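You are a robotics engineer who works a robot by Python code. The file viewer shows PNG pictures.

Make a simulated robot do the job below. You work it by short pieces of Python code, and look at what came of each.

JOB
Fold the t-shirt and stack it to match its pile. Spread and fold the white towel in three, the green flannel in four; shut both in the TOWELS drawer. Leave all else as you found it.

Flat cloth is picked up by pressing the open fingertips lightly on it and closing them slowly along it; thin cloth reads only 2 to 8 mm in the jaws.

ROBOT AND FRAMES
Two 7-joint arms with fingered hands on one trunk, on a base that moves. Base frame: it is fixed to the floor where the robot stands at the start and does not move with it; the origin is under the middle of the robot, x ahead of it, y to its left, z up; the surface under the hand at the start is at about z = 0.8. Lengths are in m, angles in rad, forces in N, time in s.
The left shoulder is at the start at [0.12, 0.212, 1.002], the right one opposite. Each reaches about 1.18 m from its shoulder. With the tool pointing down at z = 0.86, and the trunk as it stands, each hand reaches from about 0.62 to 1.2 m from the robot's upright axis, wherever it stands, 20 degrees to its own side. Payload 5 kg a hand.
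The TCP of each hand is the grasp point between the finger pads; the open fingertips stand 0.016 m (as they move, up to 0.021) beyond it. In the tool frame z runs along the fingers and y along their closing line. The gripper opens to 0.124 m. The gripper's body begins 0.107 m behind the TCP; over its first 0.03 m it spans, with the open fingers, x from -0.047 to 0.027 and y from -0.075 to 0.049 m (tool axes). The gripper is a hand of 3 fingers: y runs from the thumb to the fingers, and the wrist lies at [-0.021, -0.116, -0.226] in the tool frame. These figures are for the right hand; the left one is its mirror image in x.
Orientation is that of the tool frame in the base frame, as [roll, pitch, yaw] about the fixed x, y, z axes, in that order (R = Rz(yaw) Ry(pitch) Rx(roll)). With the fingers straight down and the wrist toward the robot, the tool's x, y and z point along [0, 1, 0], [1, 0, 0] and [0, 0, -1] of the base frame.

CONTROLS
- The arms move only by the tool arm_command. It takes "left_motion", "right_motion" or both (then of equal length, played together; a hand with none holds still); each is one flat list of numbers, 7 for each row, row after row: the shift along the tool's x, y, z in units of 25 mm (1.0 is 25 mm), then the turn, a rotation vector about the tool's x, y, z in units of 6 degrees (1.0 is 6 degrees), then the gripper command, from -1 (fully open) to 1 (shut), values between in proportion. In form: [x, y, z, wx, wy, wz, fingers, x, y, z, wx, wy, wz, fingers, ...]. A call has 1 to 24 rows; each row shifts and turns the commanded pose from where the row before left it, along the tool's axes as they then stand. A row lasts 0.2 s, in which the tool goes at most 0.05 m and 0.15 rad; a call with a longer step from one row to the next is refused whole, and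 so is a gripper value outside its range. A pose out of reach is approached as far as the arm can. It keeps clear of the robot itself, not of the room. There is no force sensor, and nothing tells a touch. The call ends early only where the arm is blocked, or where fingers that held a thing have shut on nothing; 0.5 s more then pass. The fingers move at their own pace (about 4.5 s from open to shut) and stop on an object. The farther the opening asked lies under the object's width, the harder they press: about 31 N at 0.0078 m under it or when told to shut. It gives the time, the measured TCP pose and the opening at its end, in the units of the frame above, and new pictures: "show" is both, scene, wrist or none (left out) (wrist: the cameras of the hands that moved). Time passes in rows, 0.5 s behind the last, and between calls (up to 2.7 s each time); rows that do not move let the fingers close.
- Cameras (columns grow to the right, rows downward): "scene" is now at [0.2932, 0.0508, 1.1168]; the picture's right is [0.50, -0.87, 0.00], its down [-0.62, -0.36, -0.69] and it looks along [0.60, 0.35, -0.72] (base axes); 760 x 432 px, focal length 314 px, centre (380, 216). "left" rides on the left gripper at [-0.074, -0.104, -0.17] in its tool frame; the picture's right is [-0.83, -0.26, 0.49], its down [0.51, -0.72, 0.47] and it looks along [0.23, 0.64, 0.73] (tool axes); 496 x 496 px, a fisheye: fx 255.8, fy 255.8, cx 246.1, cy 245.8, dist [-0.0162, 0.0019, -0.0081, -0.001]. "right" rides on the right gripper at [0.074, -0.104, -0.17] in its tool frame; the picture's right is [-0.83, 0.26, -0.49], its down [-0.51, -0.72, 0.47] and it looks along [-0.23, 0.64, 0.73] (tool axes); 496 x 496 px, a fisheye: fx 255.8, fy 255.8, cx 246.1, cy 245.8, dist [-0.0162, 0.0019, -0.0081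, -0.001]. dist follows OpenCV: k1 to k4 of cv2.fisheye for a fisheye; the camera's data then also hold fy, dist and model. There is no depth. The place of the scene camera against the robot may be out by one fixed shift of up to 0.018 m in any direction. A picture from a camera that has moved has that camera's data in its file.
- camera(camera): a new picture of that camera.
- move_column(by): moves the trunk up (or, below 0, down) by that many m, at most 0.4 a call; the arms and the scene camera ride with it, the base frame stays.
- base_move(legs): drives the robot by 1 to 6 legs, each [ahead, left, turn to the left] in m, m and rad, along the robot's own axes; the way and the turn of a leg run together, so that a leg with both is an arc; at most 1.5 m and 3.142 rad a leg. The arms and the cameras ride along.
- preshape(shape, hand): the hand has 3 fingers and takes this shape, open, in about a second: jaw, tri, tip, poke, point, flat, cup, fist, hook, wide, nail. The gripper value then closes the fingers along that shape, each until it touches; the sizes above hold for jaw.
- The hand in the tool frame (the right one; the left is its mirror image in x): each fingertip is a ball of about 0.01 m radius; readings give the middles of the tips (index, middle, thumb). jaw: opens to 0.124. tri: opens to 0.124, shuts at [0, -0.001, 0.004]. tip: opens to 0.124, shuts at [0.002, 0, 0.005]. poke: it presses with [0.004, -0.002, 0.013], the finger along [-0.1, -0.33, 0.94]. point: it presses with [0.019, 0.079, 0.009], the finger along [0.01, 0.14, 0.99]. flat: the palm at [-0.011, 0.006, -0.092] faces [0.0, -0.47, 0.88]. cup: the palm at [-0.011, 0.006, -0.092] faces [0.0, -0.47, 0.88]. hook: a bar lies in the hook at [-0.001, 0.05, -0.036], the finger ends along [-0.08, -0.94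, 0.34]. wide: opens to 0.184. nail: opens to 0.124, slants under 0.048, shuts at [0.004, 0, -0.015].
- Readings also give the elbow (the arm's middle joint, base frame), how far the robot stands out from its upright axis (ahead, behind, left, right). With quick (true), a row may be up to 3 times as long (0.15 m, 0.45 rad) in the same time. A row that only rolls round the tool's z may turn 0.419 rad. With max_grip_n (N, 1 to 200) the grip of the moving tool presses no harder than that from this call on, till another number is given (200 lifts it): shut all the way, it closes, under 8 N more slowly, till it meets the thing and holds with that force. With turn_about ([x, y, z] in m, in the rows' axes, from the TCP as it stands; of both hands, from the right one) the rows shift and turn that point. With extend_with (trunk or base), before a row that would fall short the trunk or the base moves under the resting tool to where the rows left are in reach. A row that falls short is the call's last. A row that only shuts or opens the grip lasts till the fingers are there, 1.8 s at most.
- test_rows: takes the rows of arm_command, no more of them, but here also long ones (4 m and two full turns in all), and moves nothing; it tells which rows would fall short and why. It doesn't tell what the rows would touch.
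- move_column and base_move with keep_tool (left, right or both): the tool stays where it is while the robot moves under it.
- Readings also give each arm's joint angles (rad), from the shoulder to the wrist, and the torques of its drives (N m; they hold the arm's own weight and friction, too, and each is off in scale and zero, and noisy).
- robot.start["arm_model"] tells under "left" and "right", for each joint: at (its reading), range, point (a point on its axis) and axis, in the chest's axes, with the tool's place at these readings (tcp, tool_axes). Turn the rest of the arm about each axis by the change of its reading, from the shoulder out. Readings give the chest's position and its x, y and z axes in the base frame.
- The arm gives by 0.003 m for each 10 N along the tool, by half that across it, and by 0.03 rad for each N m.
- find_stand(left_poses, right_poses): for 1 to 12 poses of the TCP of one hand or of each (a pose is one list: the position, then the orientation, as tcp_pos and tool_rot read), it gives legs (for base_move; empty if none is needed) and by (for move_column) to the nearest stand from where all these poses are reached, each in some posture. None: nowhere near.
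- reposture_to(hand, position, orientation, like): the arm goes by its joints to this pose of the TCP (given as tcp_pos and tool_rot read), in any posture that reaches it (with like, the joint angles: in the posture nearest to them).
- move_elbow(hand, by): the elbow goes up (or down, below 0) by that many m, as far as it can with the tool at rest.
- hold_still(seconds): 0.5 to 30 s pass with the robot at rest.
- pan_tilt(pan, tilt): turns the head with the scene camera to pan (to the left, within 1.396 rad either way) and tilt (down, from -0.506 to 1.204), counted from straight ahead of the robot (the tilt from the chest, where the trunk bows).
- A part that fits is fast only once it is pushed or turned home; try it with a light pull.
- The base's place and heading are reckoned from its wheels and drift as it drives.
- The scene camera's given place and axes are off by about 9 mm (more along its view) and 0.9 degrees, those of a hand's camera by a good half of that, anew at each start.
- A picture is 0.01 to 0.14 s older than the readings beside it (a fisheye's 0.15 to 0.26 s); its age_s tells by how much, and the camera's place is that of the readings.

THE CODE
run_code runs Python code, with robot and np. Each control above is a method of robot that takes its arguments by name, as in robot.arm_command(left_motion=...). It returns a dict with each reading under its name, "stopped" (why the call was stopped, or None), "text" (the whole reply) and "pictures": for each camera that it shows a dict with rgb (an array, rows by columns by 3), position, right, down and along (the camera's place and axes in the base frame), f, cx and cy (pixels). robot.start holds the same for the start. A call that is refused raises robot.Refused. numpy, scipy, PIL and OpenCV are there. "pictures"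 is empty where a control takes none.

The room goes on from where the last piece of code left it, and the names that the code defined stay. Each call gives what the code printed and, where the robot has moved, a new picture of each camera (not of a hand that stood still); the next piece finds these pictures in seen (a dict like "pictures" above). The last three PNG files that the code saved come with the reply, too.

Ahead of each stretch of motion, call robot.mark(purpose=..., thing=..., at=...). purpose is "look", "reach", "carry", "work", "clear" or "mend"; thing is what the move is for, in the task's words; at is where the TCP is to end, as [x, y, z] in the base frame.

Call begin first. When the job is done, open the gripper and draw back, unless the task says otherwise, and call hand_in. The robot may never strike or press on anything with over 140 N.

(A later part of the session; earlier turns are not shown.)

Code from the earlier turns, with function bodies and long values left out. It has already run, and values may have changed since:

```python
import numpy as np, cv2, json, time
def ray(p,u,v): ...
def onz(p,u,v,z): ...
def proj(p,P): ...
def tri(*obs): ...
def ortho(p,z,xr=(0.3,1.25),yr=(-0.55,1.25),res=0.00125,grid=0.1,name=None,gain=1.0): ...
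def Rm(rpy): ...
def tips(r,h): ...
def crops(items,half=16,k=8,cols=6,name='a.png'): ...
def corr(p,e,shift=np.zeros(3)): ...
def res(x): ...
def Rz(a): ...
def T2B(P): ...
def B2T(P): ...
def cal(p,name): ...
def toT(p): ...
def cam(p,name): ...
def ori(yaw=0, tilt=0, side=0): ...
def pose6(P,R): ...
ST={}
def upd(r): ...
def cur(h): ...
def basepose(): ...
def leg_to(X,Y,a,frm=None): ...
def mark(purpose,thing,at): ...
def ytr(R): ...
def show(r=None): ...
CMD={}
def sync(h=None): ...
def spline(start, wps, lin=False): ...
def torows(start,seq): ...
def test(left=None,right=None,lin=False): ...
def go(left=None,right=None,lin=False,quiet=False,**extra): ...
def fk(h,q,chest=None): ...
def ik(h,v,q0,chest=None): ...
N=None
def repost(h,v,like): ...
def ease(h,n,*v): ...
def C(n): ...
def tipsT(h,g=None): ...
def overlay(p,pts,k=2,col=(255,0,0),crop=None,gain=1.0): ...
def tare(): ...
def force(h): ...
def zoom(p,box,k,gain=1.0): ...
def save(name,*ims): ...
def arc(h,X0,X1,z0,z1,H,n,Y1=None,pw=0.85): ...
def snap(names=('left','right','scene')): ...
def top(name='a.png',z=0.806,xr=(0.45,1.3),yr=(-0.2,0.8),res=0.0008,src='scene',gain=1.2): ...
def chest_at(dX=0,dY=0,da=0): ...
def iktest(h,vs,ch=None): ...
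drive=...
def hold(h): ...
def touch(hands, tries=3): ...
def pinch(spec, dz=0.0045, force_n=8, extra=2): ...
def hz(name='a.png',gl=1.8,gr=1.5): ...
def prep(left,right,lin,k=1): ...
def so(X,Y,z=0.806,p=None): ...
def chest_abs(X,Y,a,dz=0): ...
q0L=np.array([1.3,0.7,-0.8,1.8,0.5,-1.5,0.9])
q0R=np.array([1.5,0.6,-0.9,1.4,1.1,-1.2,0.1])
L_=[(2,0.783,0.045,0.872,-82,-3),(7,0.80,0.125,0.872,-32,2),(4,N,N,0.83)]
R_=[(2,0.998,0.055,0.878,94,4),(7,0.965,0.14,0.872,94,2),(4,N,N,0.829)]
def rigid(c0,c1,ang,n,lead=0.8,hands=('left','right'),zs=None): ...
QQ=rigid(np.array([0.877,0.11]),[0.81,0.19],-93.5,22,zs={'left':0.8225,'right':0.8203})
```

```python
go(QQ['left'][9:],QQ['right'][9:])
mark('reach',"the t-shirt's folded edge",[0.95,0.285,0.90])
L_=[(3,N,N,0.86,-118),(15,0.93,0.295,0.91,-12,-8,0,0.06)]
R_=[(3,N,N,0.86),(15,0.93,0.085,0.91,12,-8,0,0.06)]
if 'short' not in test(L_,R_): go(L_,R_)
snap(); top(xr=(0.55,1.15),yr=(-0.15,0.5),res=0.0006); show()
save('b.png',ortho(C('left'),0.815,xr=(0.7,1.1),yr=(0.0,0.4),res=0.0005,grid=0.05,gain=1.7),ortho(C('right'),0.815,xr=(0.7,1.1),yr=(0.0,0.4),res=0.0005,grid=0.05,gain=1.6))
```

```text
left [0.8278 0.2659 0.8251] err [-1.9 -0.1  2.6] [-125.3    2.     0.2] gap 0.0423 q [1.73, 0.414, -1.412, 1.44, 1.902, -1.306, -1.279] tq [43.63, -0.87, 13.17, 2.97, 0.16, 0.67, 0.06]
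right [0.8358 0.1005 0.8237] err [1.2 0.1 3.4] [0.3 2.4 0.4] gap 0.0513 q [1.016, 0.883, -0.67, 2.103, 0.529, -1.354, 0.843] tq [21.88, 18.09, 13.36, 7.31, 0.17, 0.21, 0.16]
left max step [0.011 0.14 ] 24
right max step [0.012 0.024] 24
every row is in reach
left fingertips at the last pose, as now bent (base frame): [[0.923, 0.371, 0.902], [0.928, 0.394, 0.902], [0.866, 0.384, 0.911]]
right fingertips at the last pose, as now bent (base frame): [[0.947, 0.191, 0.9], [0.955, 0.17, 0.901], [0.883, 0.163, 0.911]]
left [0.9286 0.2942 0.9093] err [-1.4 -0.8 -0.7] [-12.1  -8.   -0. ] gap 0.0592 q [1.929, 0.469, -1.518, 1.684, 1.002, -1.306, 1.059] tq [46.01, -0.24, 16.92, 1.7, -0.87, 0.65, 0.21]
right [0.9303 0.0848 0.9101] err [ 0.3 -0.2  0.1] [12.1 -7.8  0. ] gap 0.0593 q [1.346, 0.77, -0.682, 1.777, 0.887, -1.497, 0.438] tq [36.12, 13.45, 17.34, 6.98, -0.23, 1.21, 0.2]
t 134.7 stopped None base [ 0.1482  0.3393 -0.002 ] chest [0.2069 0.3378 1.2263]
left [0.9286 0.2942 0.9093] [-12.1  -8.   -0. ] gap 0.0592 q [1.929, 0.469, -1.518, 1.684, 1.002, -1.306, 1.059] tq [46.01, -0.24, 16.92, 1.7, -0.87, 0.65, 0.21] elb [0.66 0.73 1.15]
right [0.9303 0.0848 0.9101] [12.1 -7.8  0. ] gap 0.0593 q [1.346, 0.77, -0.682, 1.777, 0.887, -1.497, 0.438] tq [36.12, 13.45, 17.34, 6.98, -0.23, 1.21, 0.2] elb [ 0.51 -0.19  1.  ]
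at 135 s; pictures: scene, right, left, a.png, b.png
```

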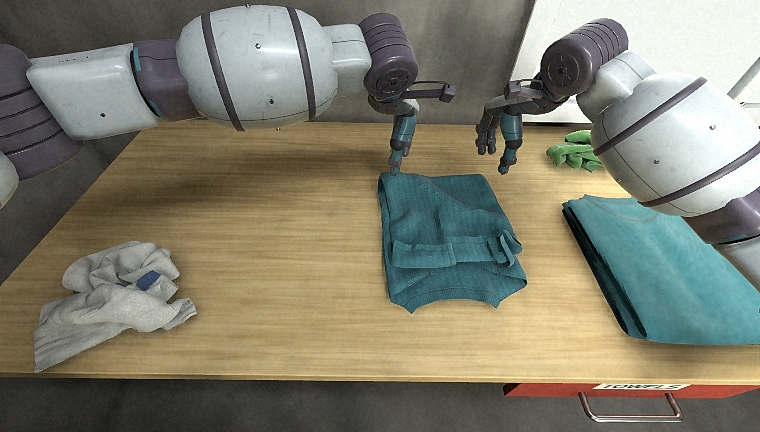

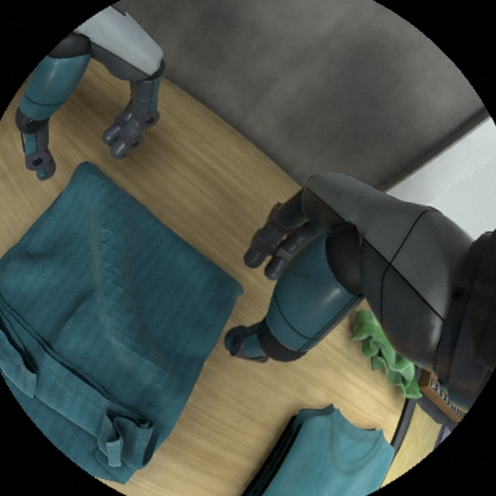

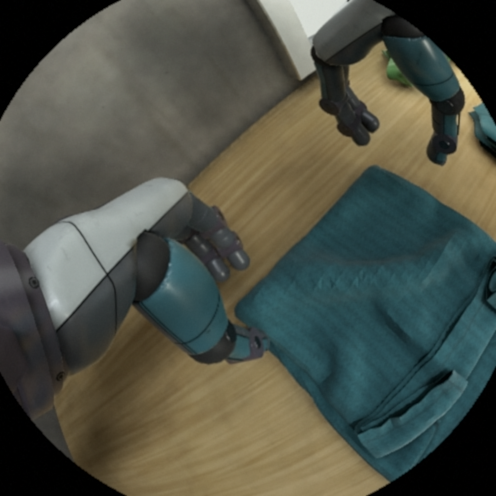

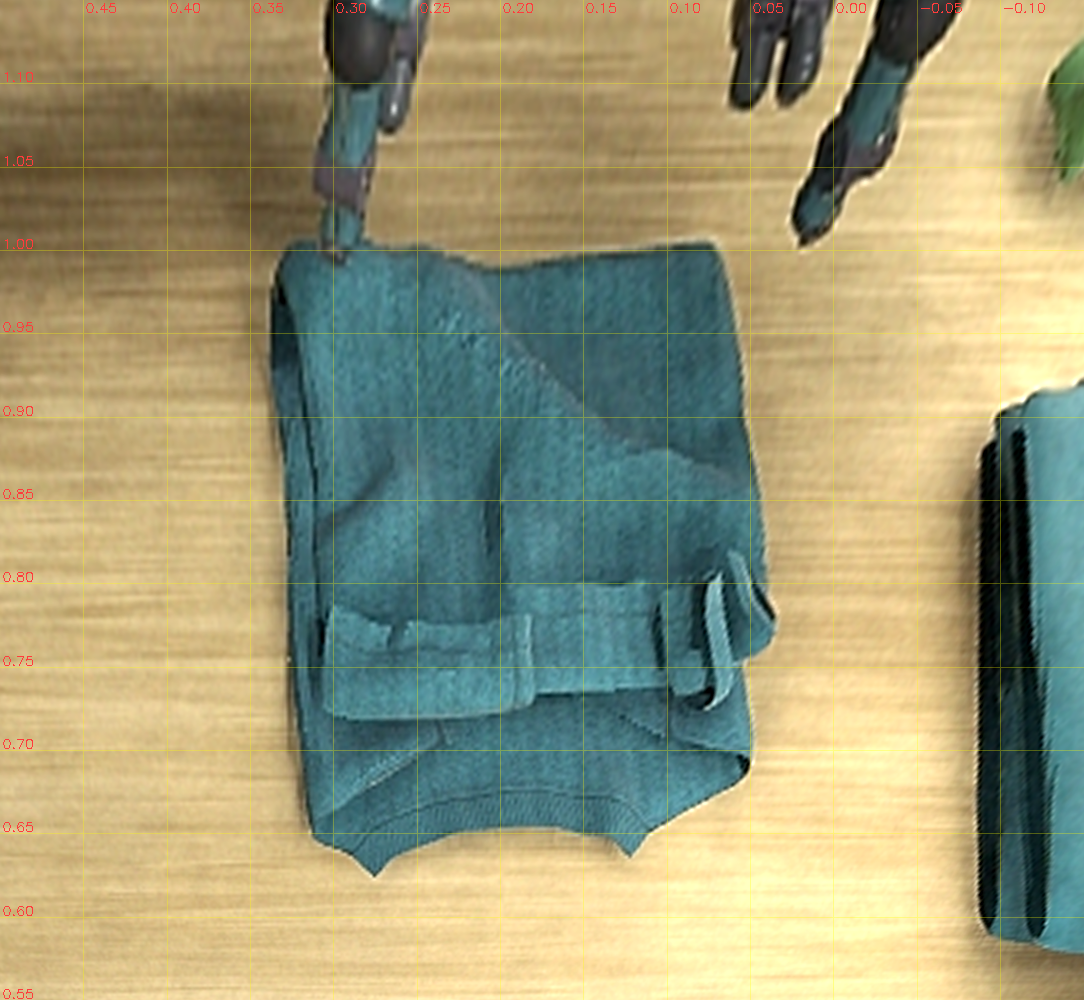

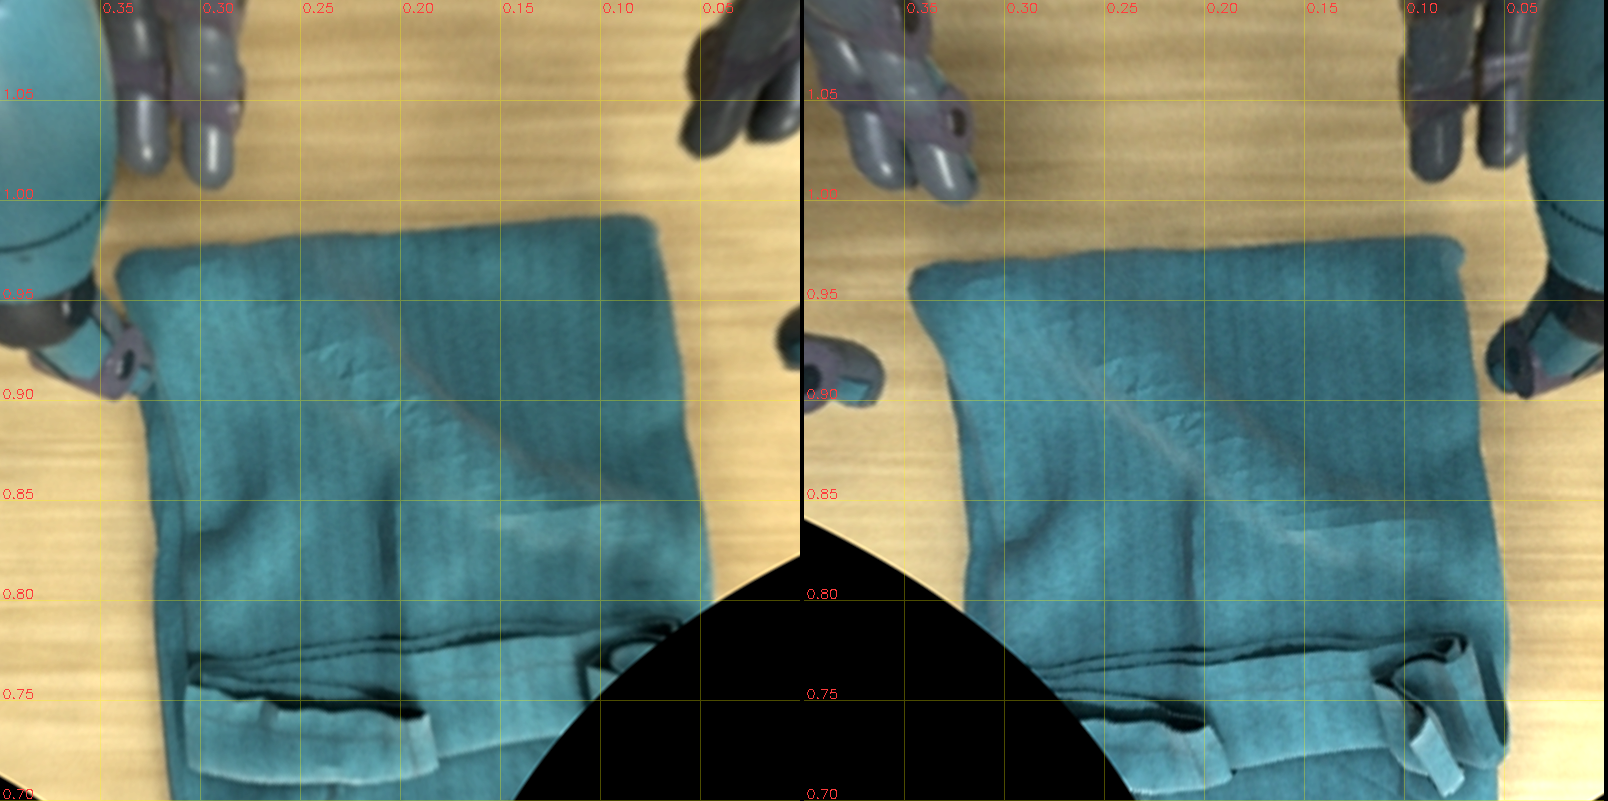

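```python
mark('reach',"the t-shirt's folded edge",[0.945,0.303,0.82])
go([(5,0.946,0.303,0.85,-3,-4),(5,N,N,0.819)],[(5,0.957,0.112,0.85,10,-4),(5,N,N,0.815)])
print(touch(['left','right'])); snap(); hz('c.png')
mark('work',"pinch the t-shirt's folded edge",[0.92,0.303,0.818])
pinch({'left':-1,'right':-1},force_n=12,dz=0.004)
zl,zr=cur('left')[0][2],cur('right')[0][2]
mark('carry','the folded t-shirt to its pile',[0.93,-0.135,1.2])
go([(1,N,N,zl),(2,N,N,zl+0.001),(5,0.908,0.303,0.87,N,0)],[(1,N,N,zr),(2,N,N,zr+0.001),(5,0.919,0.108,0.866,N,0)])
snap(); hz('b.png'); save('a.png',zoom(seen['scene'],(300,80,600,330),4,1.4))
```

```text
left [0.9449 0.3028 0.8215] err [-1.1 -0.2  2.5] [-2.9 -4.   0.2] gap 0.06 q [1.834, 0.45, -1.592, 1.641, 0.794, -1.258, 1.272] tq [41.6, -0.48, 14.35, 2.55, -0.72, 0.29, 0.17]
right [0.9578 0.1125 0.8172] err [0.8 0.5 2.2] [10.2 -4.1 -0.1] gap 0.0597 q [1.257, 0.703, -0.742, 1.693, 0.731, -1.314, 0.476] tq [34.6, 11.4, 15.27, 7.01, 0.01, 0.78, 0.15]
{'left': np.float64(0.8215), 'right': np.float64(0.8172)}
left [0.9205 0.3036 0.8216] err [-0.5 -0.7  4.1] [-2.9 -3.7  0.1] gap 0.0184 q [1.822, 0.475, -1.588, 1.714, 0.766, -1.29, 1.314] tq [37.91, 0.28, 12.85, 2.96, -0.29, -0.12, 0.05]
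right [0.9336 0.1076 0.8173] err [ 1.2 -0.1  4.1] [10.1 -3.8  0. ] gap 0.0194 q [1.216, 0.744, -0.726, 1.765, 0.73, -1.319, 0.504] tq [29.45, 14.68, 14.02, 6.5, 0.05, -0.12, -0.05]
left [[-0.0093, 0.0158, 0.0042], [0.0155, 0.0174, 0.0042], [-0.0006, -0.0125, 0.0014]]
right [[0.0083, 0.0167, 0.0039], [-0.0159, 0.0176, 0.0043], [0.001, -0.0127, 0.0021]]
left [0.9068 0.3027 0.8695] err [-1.2 -0.3 -0.5] [-2.9 -0.1  0.2] gap 0.0177 q [1.876, 0.503, -1.583, 1.824, 0.742, -1.351, 1.37] tq [43.67, -0.59, 16.96, 2.59, -1.11, 0.52, 0.16]
right [0.9199 0.1081 0.8655] err [ 0.9  0.1 -0.5] [10.1  0.   0.1] gap 0.0168 q [1.216, 0.789, -0.686, 1.88, 0.73, -1.342, 0.55] tq [34.32, 14.51, 17.25, 7.25, -0.35, 1.09, 0.12]
at 143 s; pictures: scene, right, left, c.png, b.png, a.png
```

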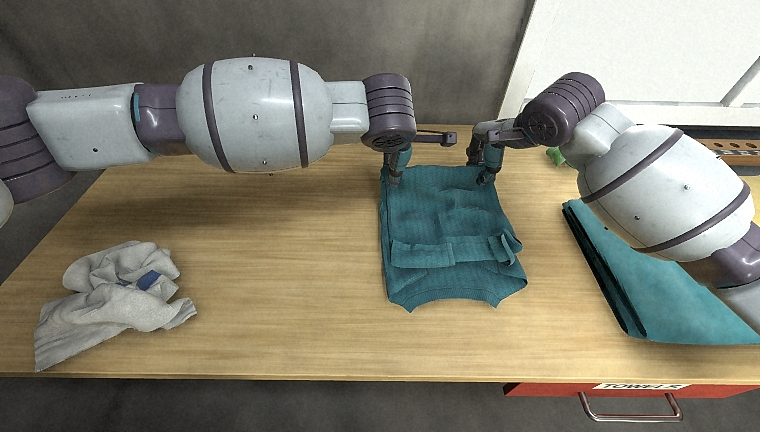

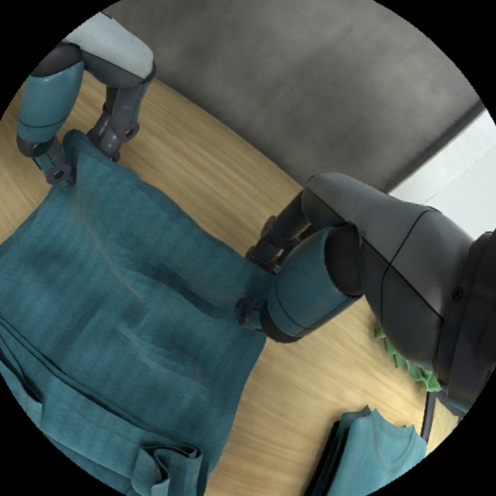

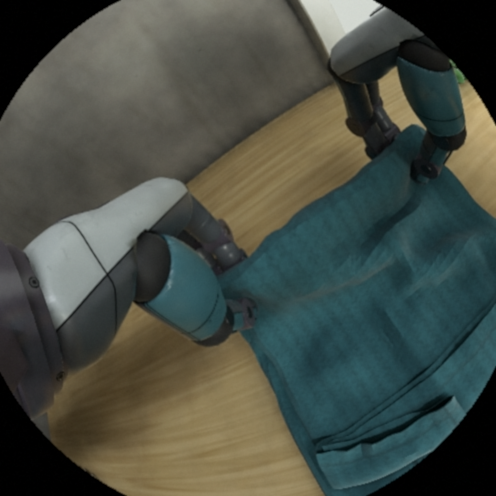

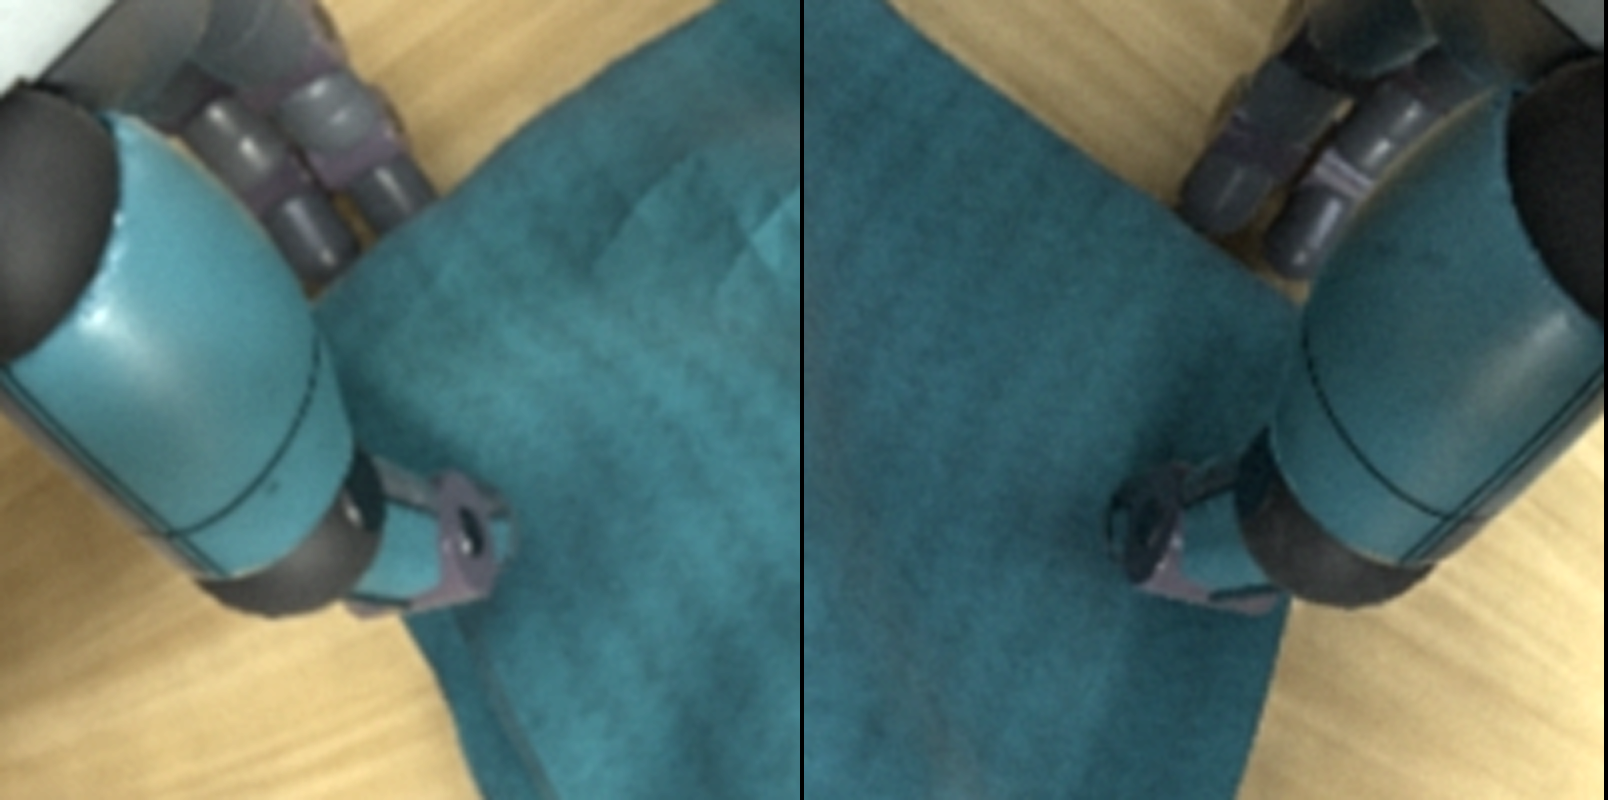

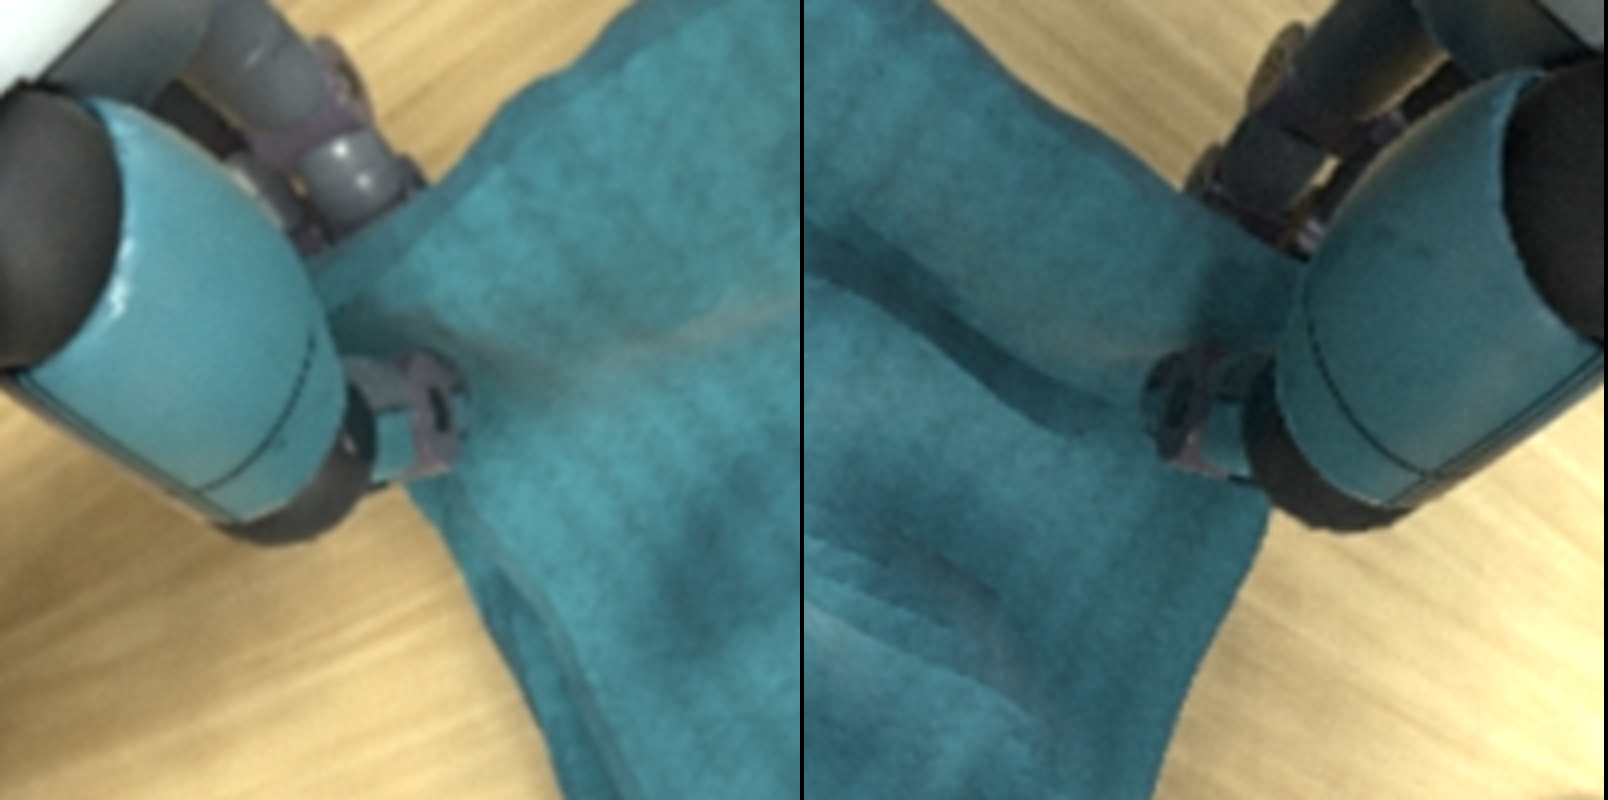

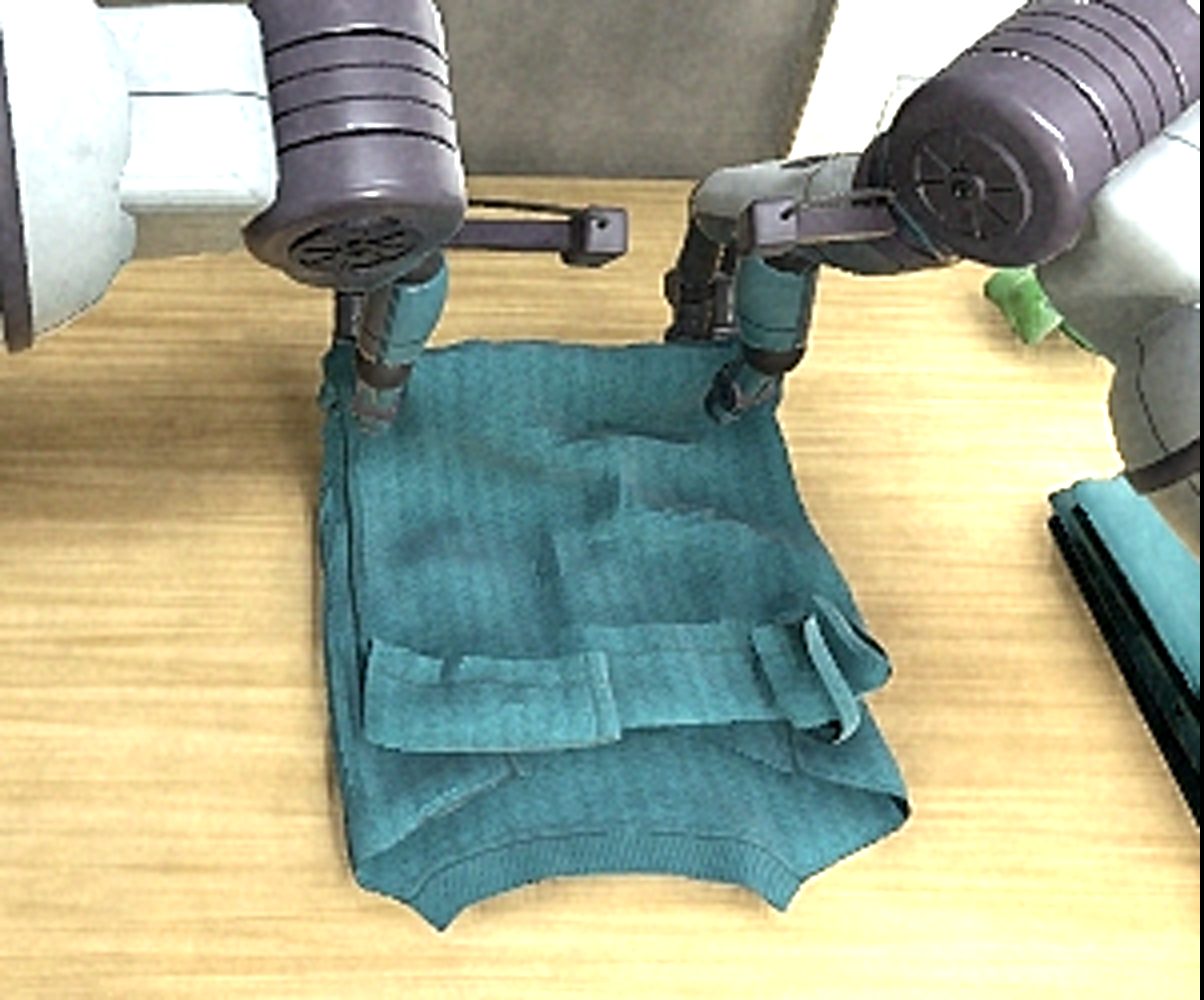

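```python
mark('carry','the folded t-shirt to its pile',[0.80,-0.14,1.18])
L_=[(7,0.88,0.315,1.0,-5,6),(9,0.96,0.437,1.18,-7,14)]
R_=[(7,0.886,0.12,1.0,8,6),(9,0.96,0.241,1.18,7,14)]
if 'short' not in test(L_,R_):
    r=go(L_,R_)
    snap(['scene']); save('b.png',zoom(seen['scene'],(200,0,600,330),3,1.4))
    if not r['stopped'] and min(ST['left_finger_gap'],ST['right_finger_gap'])>0.008:
        drive(-0.03,-0.238,0.0); show(); snap(); top(z=0.827,xr=(0.45,1.1),yr=(-0.55,0.1),res=0.0006)
```

```text
left max step [0.033 0.016] 16
right max step [0.032 0.016] 16
every row is in reach
left fingertips at the last pose, as now bent (base frame): [[0.926, 0.517, 1.179], [0.93, 0.541, 1.181], [0.901, 0.527, 1.176]]
right fingertips at the last pose, as now bent (base frame): [[0.946, 0.344, 1.18], [0.953, 0.32, 1.181], [0.921, 0.33, 1.175]]
left [0.9581 0.4367 1.1799] err [-1.9 -0.3 -0.1] [-7.1 14.2 -0. ] gap 0.0112 q [2.164, 0.766, -1.351, 1.899, 0.965, -1.335, 1.031] tq [41.27, -1.89, 17.51, -2.83, -1.24, 0.93, 0.31]
right [0.9599 0.2402 1.1803] err [-0.1 -0.8  0.3] [ 7.1 13.8 -0.1] gap 0.0122 q [1.696, 0.527, -0.707, 1.888, 0.677, -1.686, 0.707] tq [41.41, 4.03, 16.34, 4.02, -1.03, 1.42, 0.27]
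base [-0.0316 -0.2505  0.003 ] None
t 153.3 stopped None base [-0.0316 -0.2505  0.003 ] chest [ 0.0293 -0.2502  1.2269]
left [ 0.7808 -0.1503  1.1799] [-7.  14.3  0.3] gap 0.0114 q [2.164, 0.766, -1.353, 1.901, 0.96, -1.337, 1.033] tq [41.06, -1.1, 17.56, -2.54, -1.35, 0.87, 0.29] elb [0.41 0.27 1.26]
right [ 0.7831 -0.3463  1.1799] [ 7.2 14.   0. ] gap 0.0124 q [1.695, 0.527, -0.705, 1.888, 0.675, -1.682, 0.709] tq [41.63, 3.39, 15.73, 3.74, -0.94, 1.35, 0.23] elb [ 0.45 -0.68  1.08]
at 154 s; pictures: scene, right, left, b.png, a.png
```

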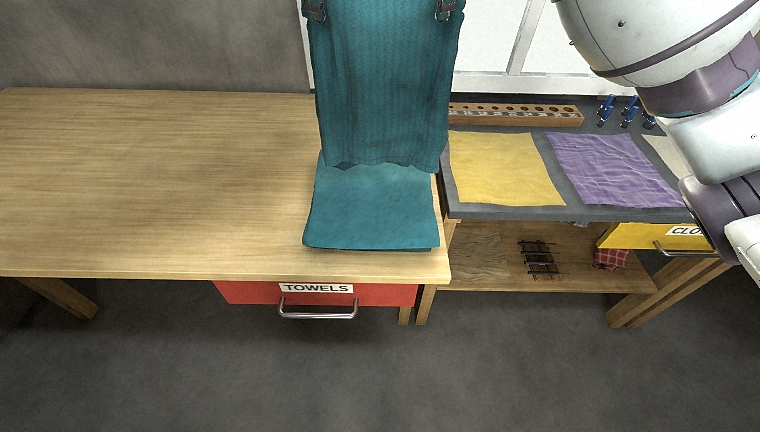

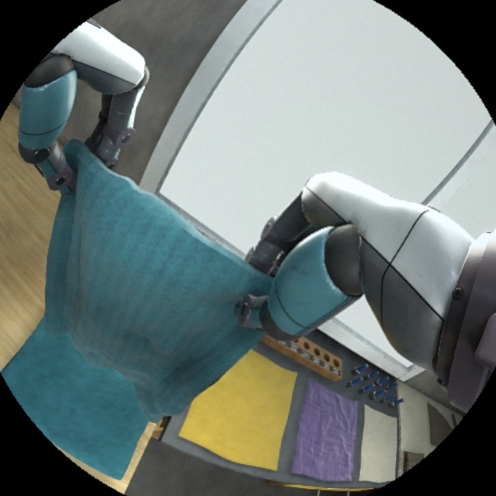

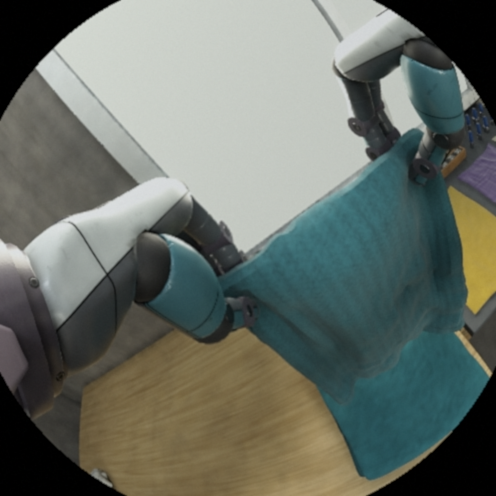

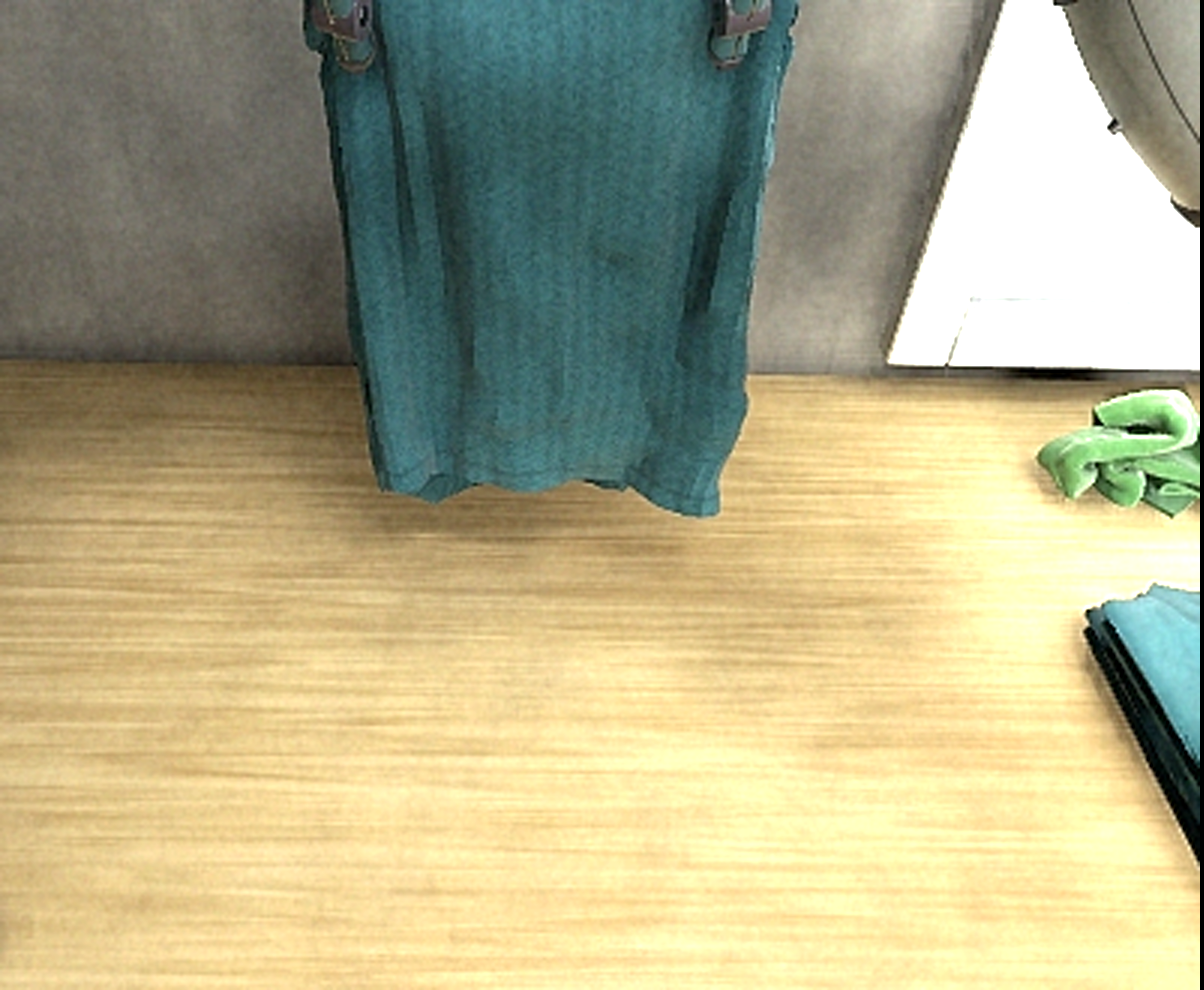

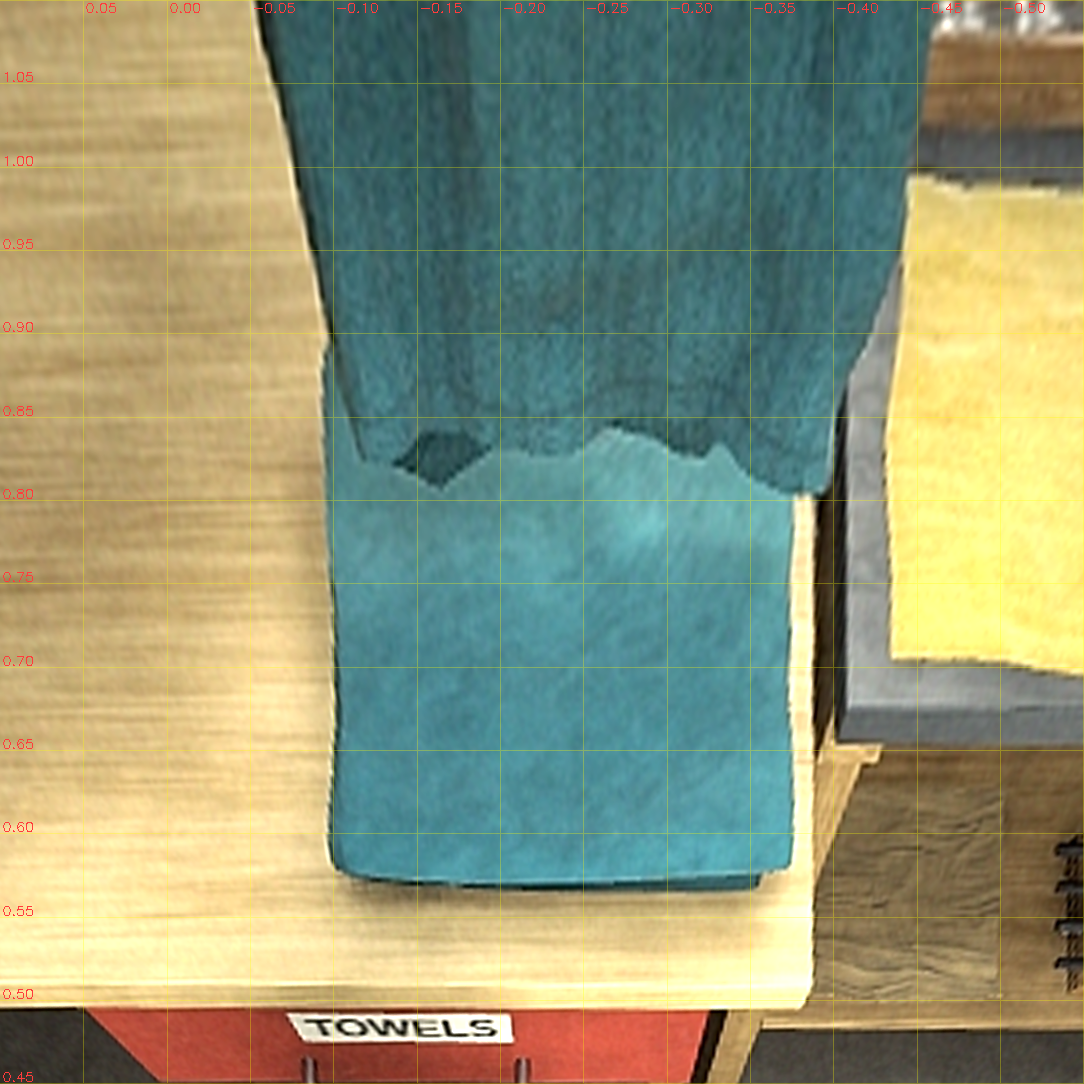

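```python
mark('carry','the folded t-shirt onto its pile',[0.61,-0.136,0.865])
def two(wps,yc,half,yawl,yawr):
    return [(w[0],w[1],yc+half,w[2],yawl,w[3],0) for w in wps],[(w[0],w[1],yc-half,w[2],yawr,w[3],0) for w in wps]
L1,R1=two([(7,0.935,1.185,14)],-0.234,0.098,-7,7)
L2,R2=two([(3,0.915,1.15,16),(8,0.775,1.02,28),(8,0.635,0.89,45)],-0.234,0.098,-7,7)
if 'short' not in test(L1+L2,R1+R2):
    go(ease('left',7,*L1[0][1:]),ease('right',7,*R1[0][1:]))
    QL=spline(CMD['left'],L2);QR=spline(CMD['right'],R2)
    go(QL[:11],QR[:11]); snap(); top(z=0.83,xr=(0.45,1.1),yr=(-0.55,0.1),res=0.0006)
```

```text
left max step [0.04  0.042] 26
right max step [0.039 0.042] 26
every row is in reach
left fingertips at the last pose, as now bent (base frame): [[0.657, -0.082, 0.897], [0.659, -0.058, 0.897], [0.638, -0.075, 0.88]]
right fingertips at the last pose, as now bent (base frame): [[0.675, -0.259, 0.897], [0.68, -0.282, 0.898], [0.655, -0.271, 0.88]]
left [ 0.9351 -0.135   1.1857] err [0.1 1.  0.7] [-7.  14.2  0.1] gap 0.0114 q [2.162, 0.592, -1.365, 1.422, 1.009, -1.157, 0.77] tq [47.76, -0.8, 16.47, -0.82, -1.18, 1.42, 0.38]
right [ 0.9347 -0.3311  1.1855] err [-0.3  0.9  0.5] [ 7.3 13.8 -0.1] gap 0.0124 q [1.82, 0.37, -0.761, 1.407, 0.637, -1.454, 0.525] tq [48.62, 2.16, 15.35, 6.97, -0.83, 1.58, 0.25]
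left [ 0.7739 -0.1353  1.0192] err [-1.1  0.7 -0.8] [-6.8 28.  -0.1] gap 0.0116 q [1.857, 0.876, -1.431, 2.08, 0.372, -1.14, 1.304] tq [37.38, 2.71, 16.84, 1.66, -1.62, 0.59, 0.35]
right [ 0.7743 -0.3311  1.02  ] err [-0.7  0.9  0. ] [ 7.  28.  -0.1] gap 0.0122 q [1.34, 0.614, -0.789, 2.068, 0.253, -1.335, 0.852] tq [36.06, 6.35, 16.32, 7.15, -1.18, 1.33, 0.2]
at 160 s; pictures: scene, right, left, a.png
```

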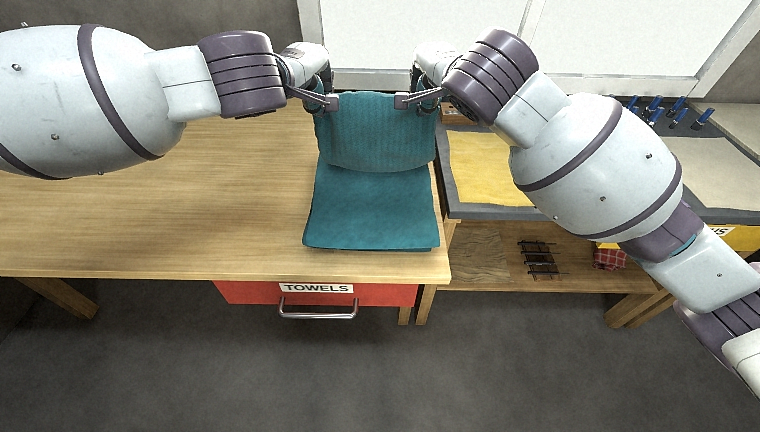

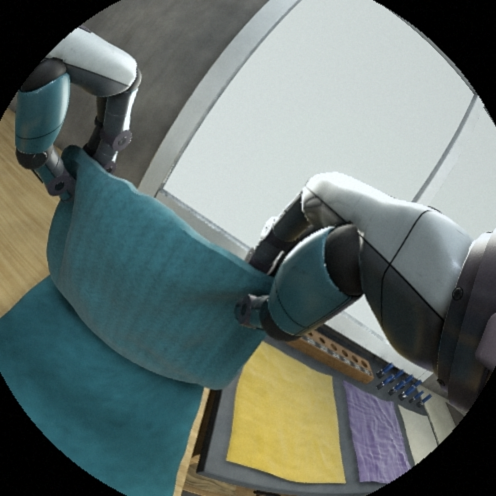

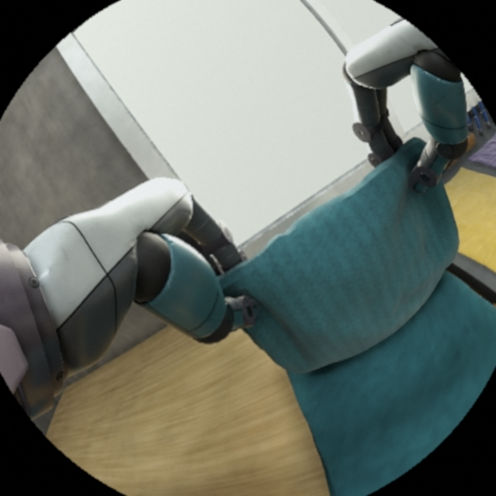

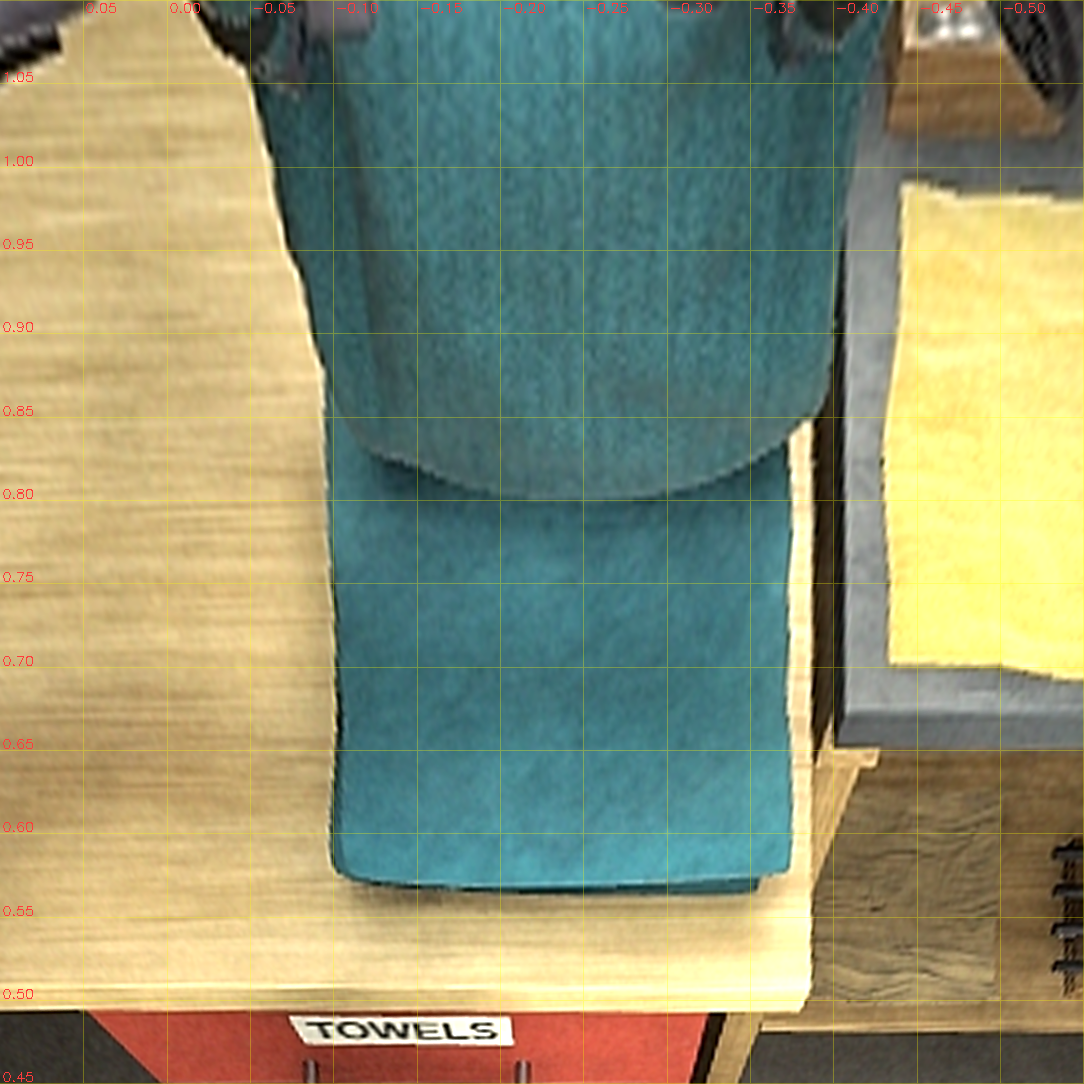

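```python
go(QL[11:],QR[11:]); snap(); top(z=0.845,xr=(0.45,1.1),yr=(-0.55,0.1),res=0.0006); show()
```

```text
left [ 0.6352 -0.1352  0.8898] err [ 0.2  0.8 -0.2] [-7.  45.2  0. ] gap 0.0116 q [1.445, 0.972, -1.562, 2.32, -0.51, -1.251, 1.66] tq [26.88, 9.13, 12.47, 9.15, -1.78, -0.1, 0.34]
right [ 0.6342 -0.3326  0.8897] err [-0.8 -0.6 -0.3] [ 7.3 44.8 -0.3] gap 0.0122 q [0.841, 0.744, -0.873, 2.313, -0.49, -1.082, 1.176] tq [21.01, 12.54, 12.49, 11.17, -1.36, 0.82, 0.24]
t 164.4 stopped None base [-0.0315 -0.2504  0.003 ] chest [ 0.029  -0.2494  1.2275]
left [ 0.6352 -0.1352  0.8898] [-7.  45.2  0. ] gap 0.0116 q [1.445, 0.972, -1.562, 2.32, -0.51, -1.251, 1.66] tq [26.88, 9.13, 12.47, 9.15, -1.78, -0.1, 0.34] elb [0.29 0.34 1.04]
right [ 0.6342 -0.3326  0.8897] [ 7.3 44.8 -0.3] gap 0.0122 q [0.841, 0.744, -0.873, 2.313, -0.49, -1.082, 1.176] tq [21.01, 12.54, 12.49, 11.17, -1.36, 0.82, 0.24] elb [ 0.19 -0.77  0.88]
at 165 s; pictures: scene, right, left, a.png
```

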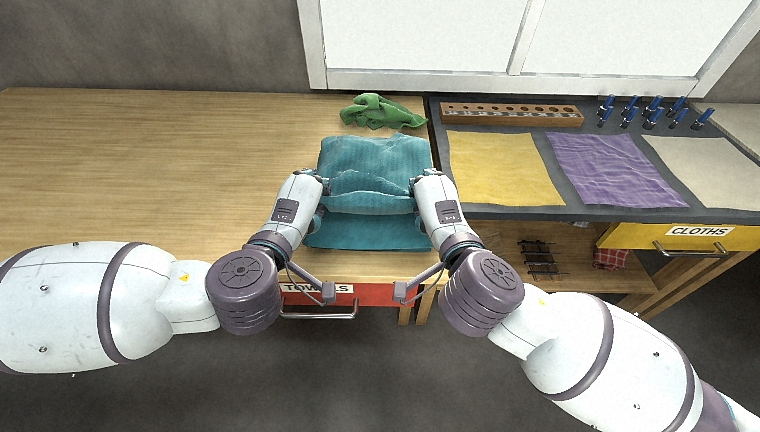

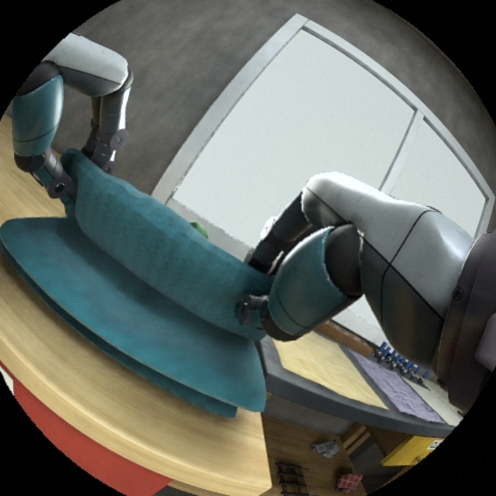

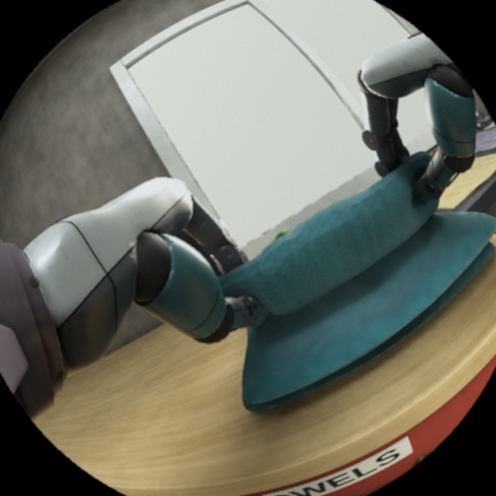

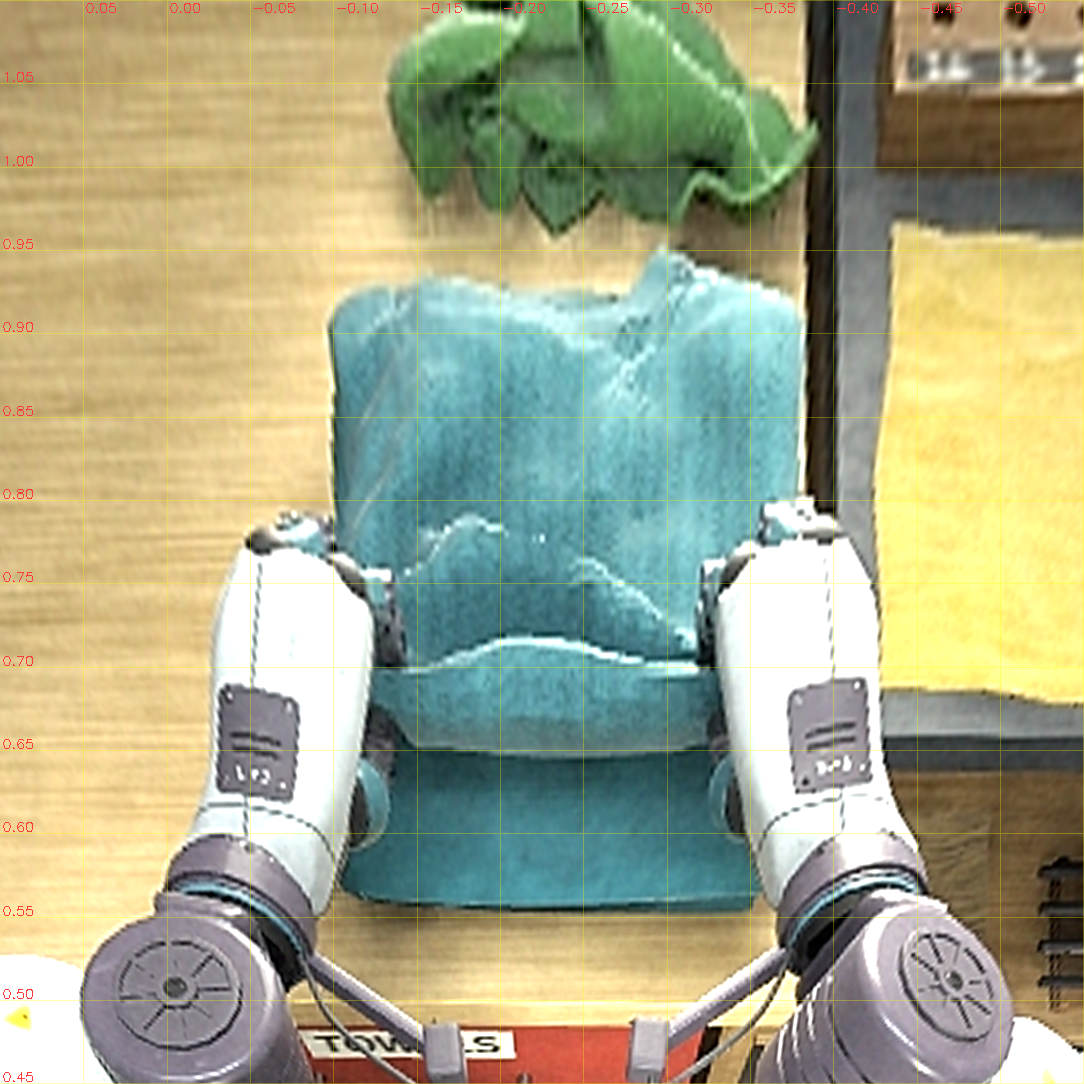

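```python
mark('carry','the folded t-shirt onto its pile',[0.595,-0.136,0.868])
L3,R3=two([(6,0.595,0.868,62)],-0.234,0.099,-7,7)
if 'short' not in test(L3,R3):
    go(L3,R3); snap(); top(z=0.845,xr=(0.45,1.1),yr=(-0.55,0.1),res=0.0006); show()
```

```text
left max step [0.008 0.049] 6
right max step [0.008 0.049] 6
every row is in reach
left fingertips at the last pose, as now bent (base frame): [[0.615, -0.084, 0.878], [0.616, -0.06, 0.879], [0.602, -0.077, 0.857]]
right fingertips at the last pose, as now bent (base frame): [[0.633, -0.265, 0.879], [0.637, -0.287, 0.879], [0.619, -0.275, 0.856]]
left [ 0.5956 -0.1335  0.8678] err [ 0.6  1.5 -0.2] [-7.  61.9 -0. ] gap 0.0116 q [1.274, 0.96, -1.635, 2.257, -1.051, -1.339, 1.848] tq [23.47, 10.57, 10.44, 10.63, -1.69, -0.56, 0.29]
right [ 0.5948 -0.3338  0.8683] err [-0.2 -0.8  0.3] [ 7.3 61.9 -0.2] gap 0.0122 q [0.607, 0.731, -0.862, 2.25, -1.129, -0.915, 1.527] tq [14.72, 12.97, 10.59, 13.2, -1.32, 0.06, 0.31]
t 166.9 stopped None base [-0.0315 -0.2504  0.003 ] chest [ 0.0292 -0.2494  1.2272]
left [ 0.5956 -0.1335  0.8678] [-7.  61.9 -0. ] gap 0.0116 q [1.274, 0.96, -1.635, 2.257, -1.051, -1.339, 1.848] tq [23.47, 10.57, 10.44, 10.63, -1.69, -0.56, 0.29] elb [0.26 0.33 1.  ]
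right [ 0.5948 -0.3338  0.8683] [ 7.3 61.9 -0.2] gap 0.0122 q [0.607, 0.731, -0.862, 2.25, -1.129, -0.915, 1.527] tq [14.72, 12.97, 10.59, 13.2, -1.32, 0.06, 0.31] elb [ 0.11 -0.76  0.85]
at 167 s; pictures: scene, right, left, a.png
```

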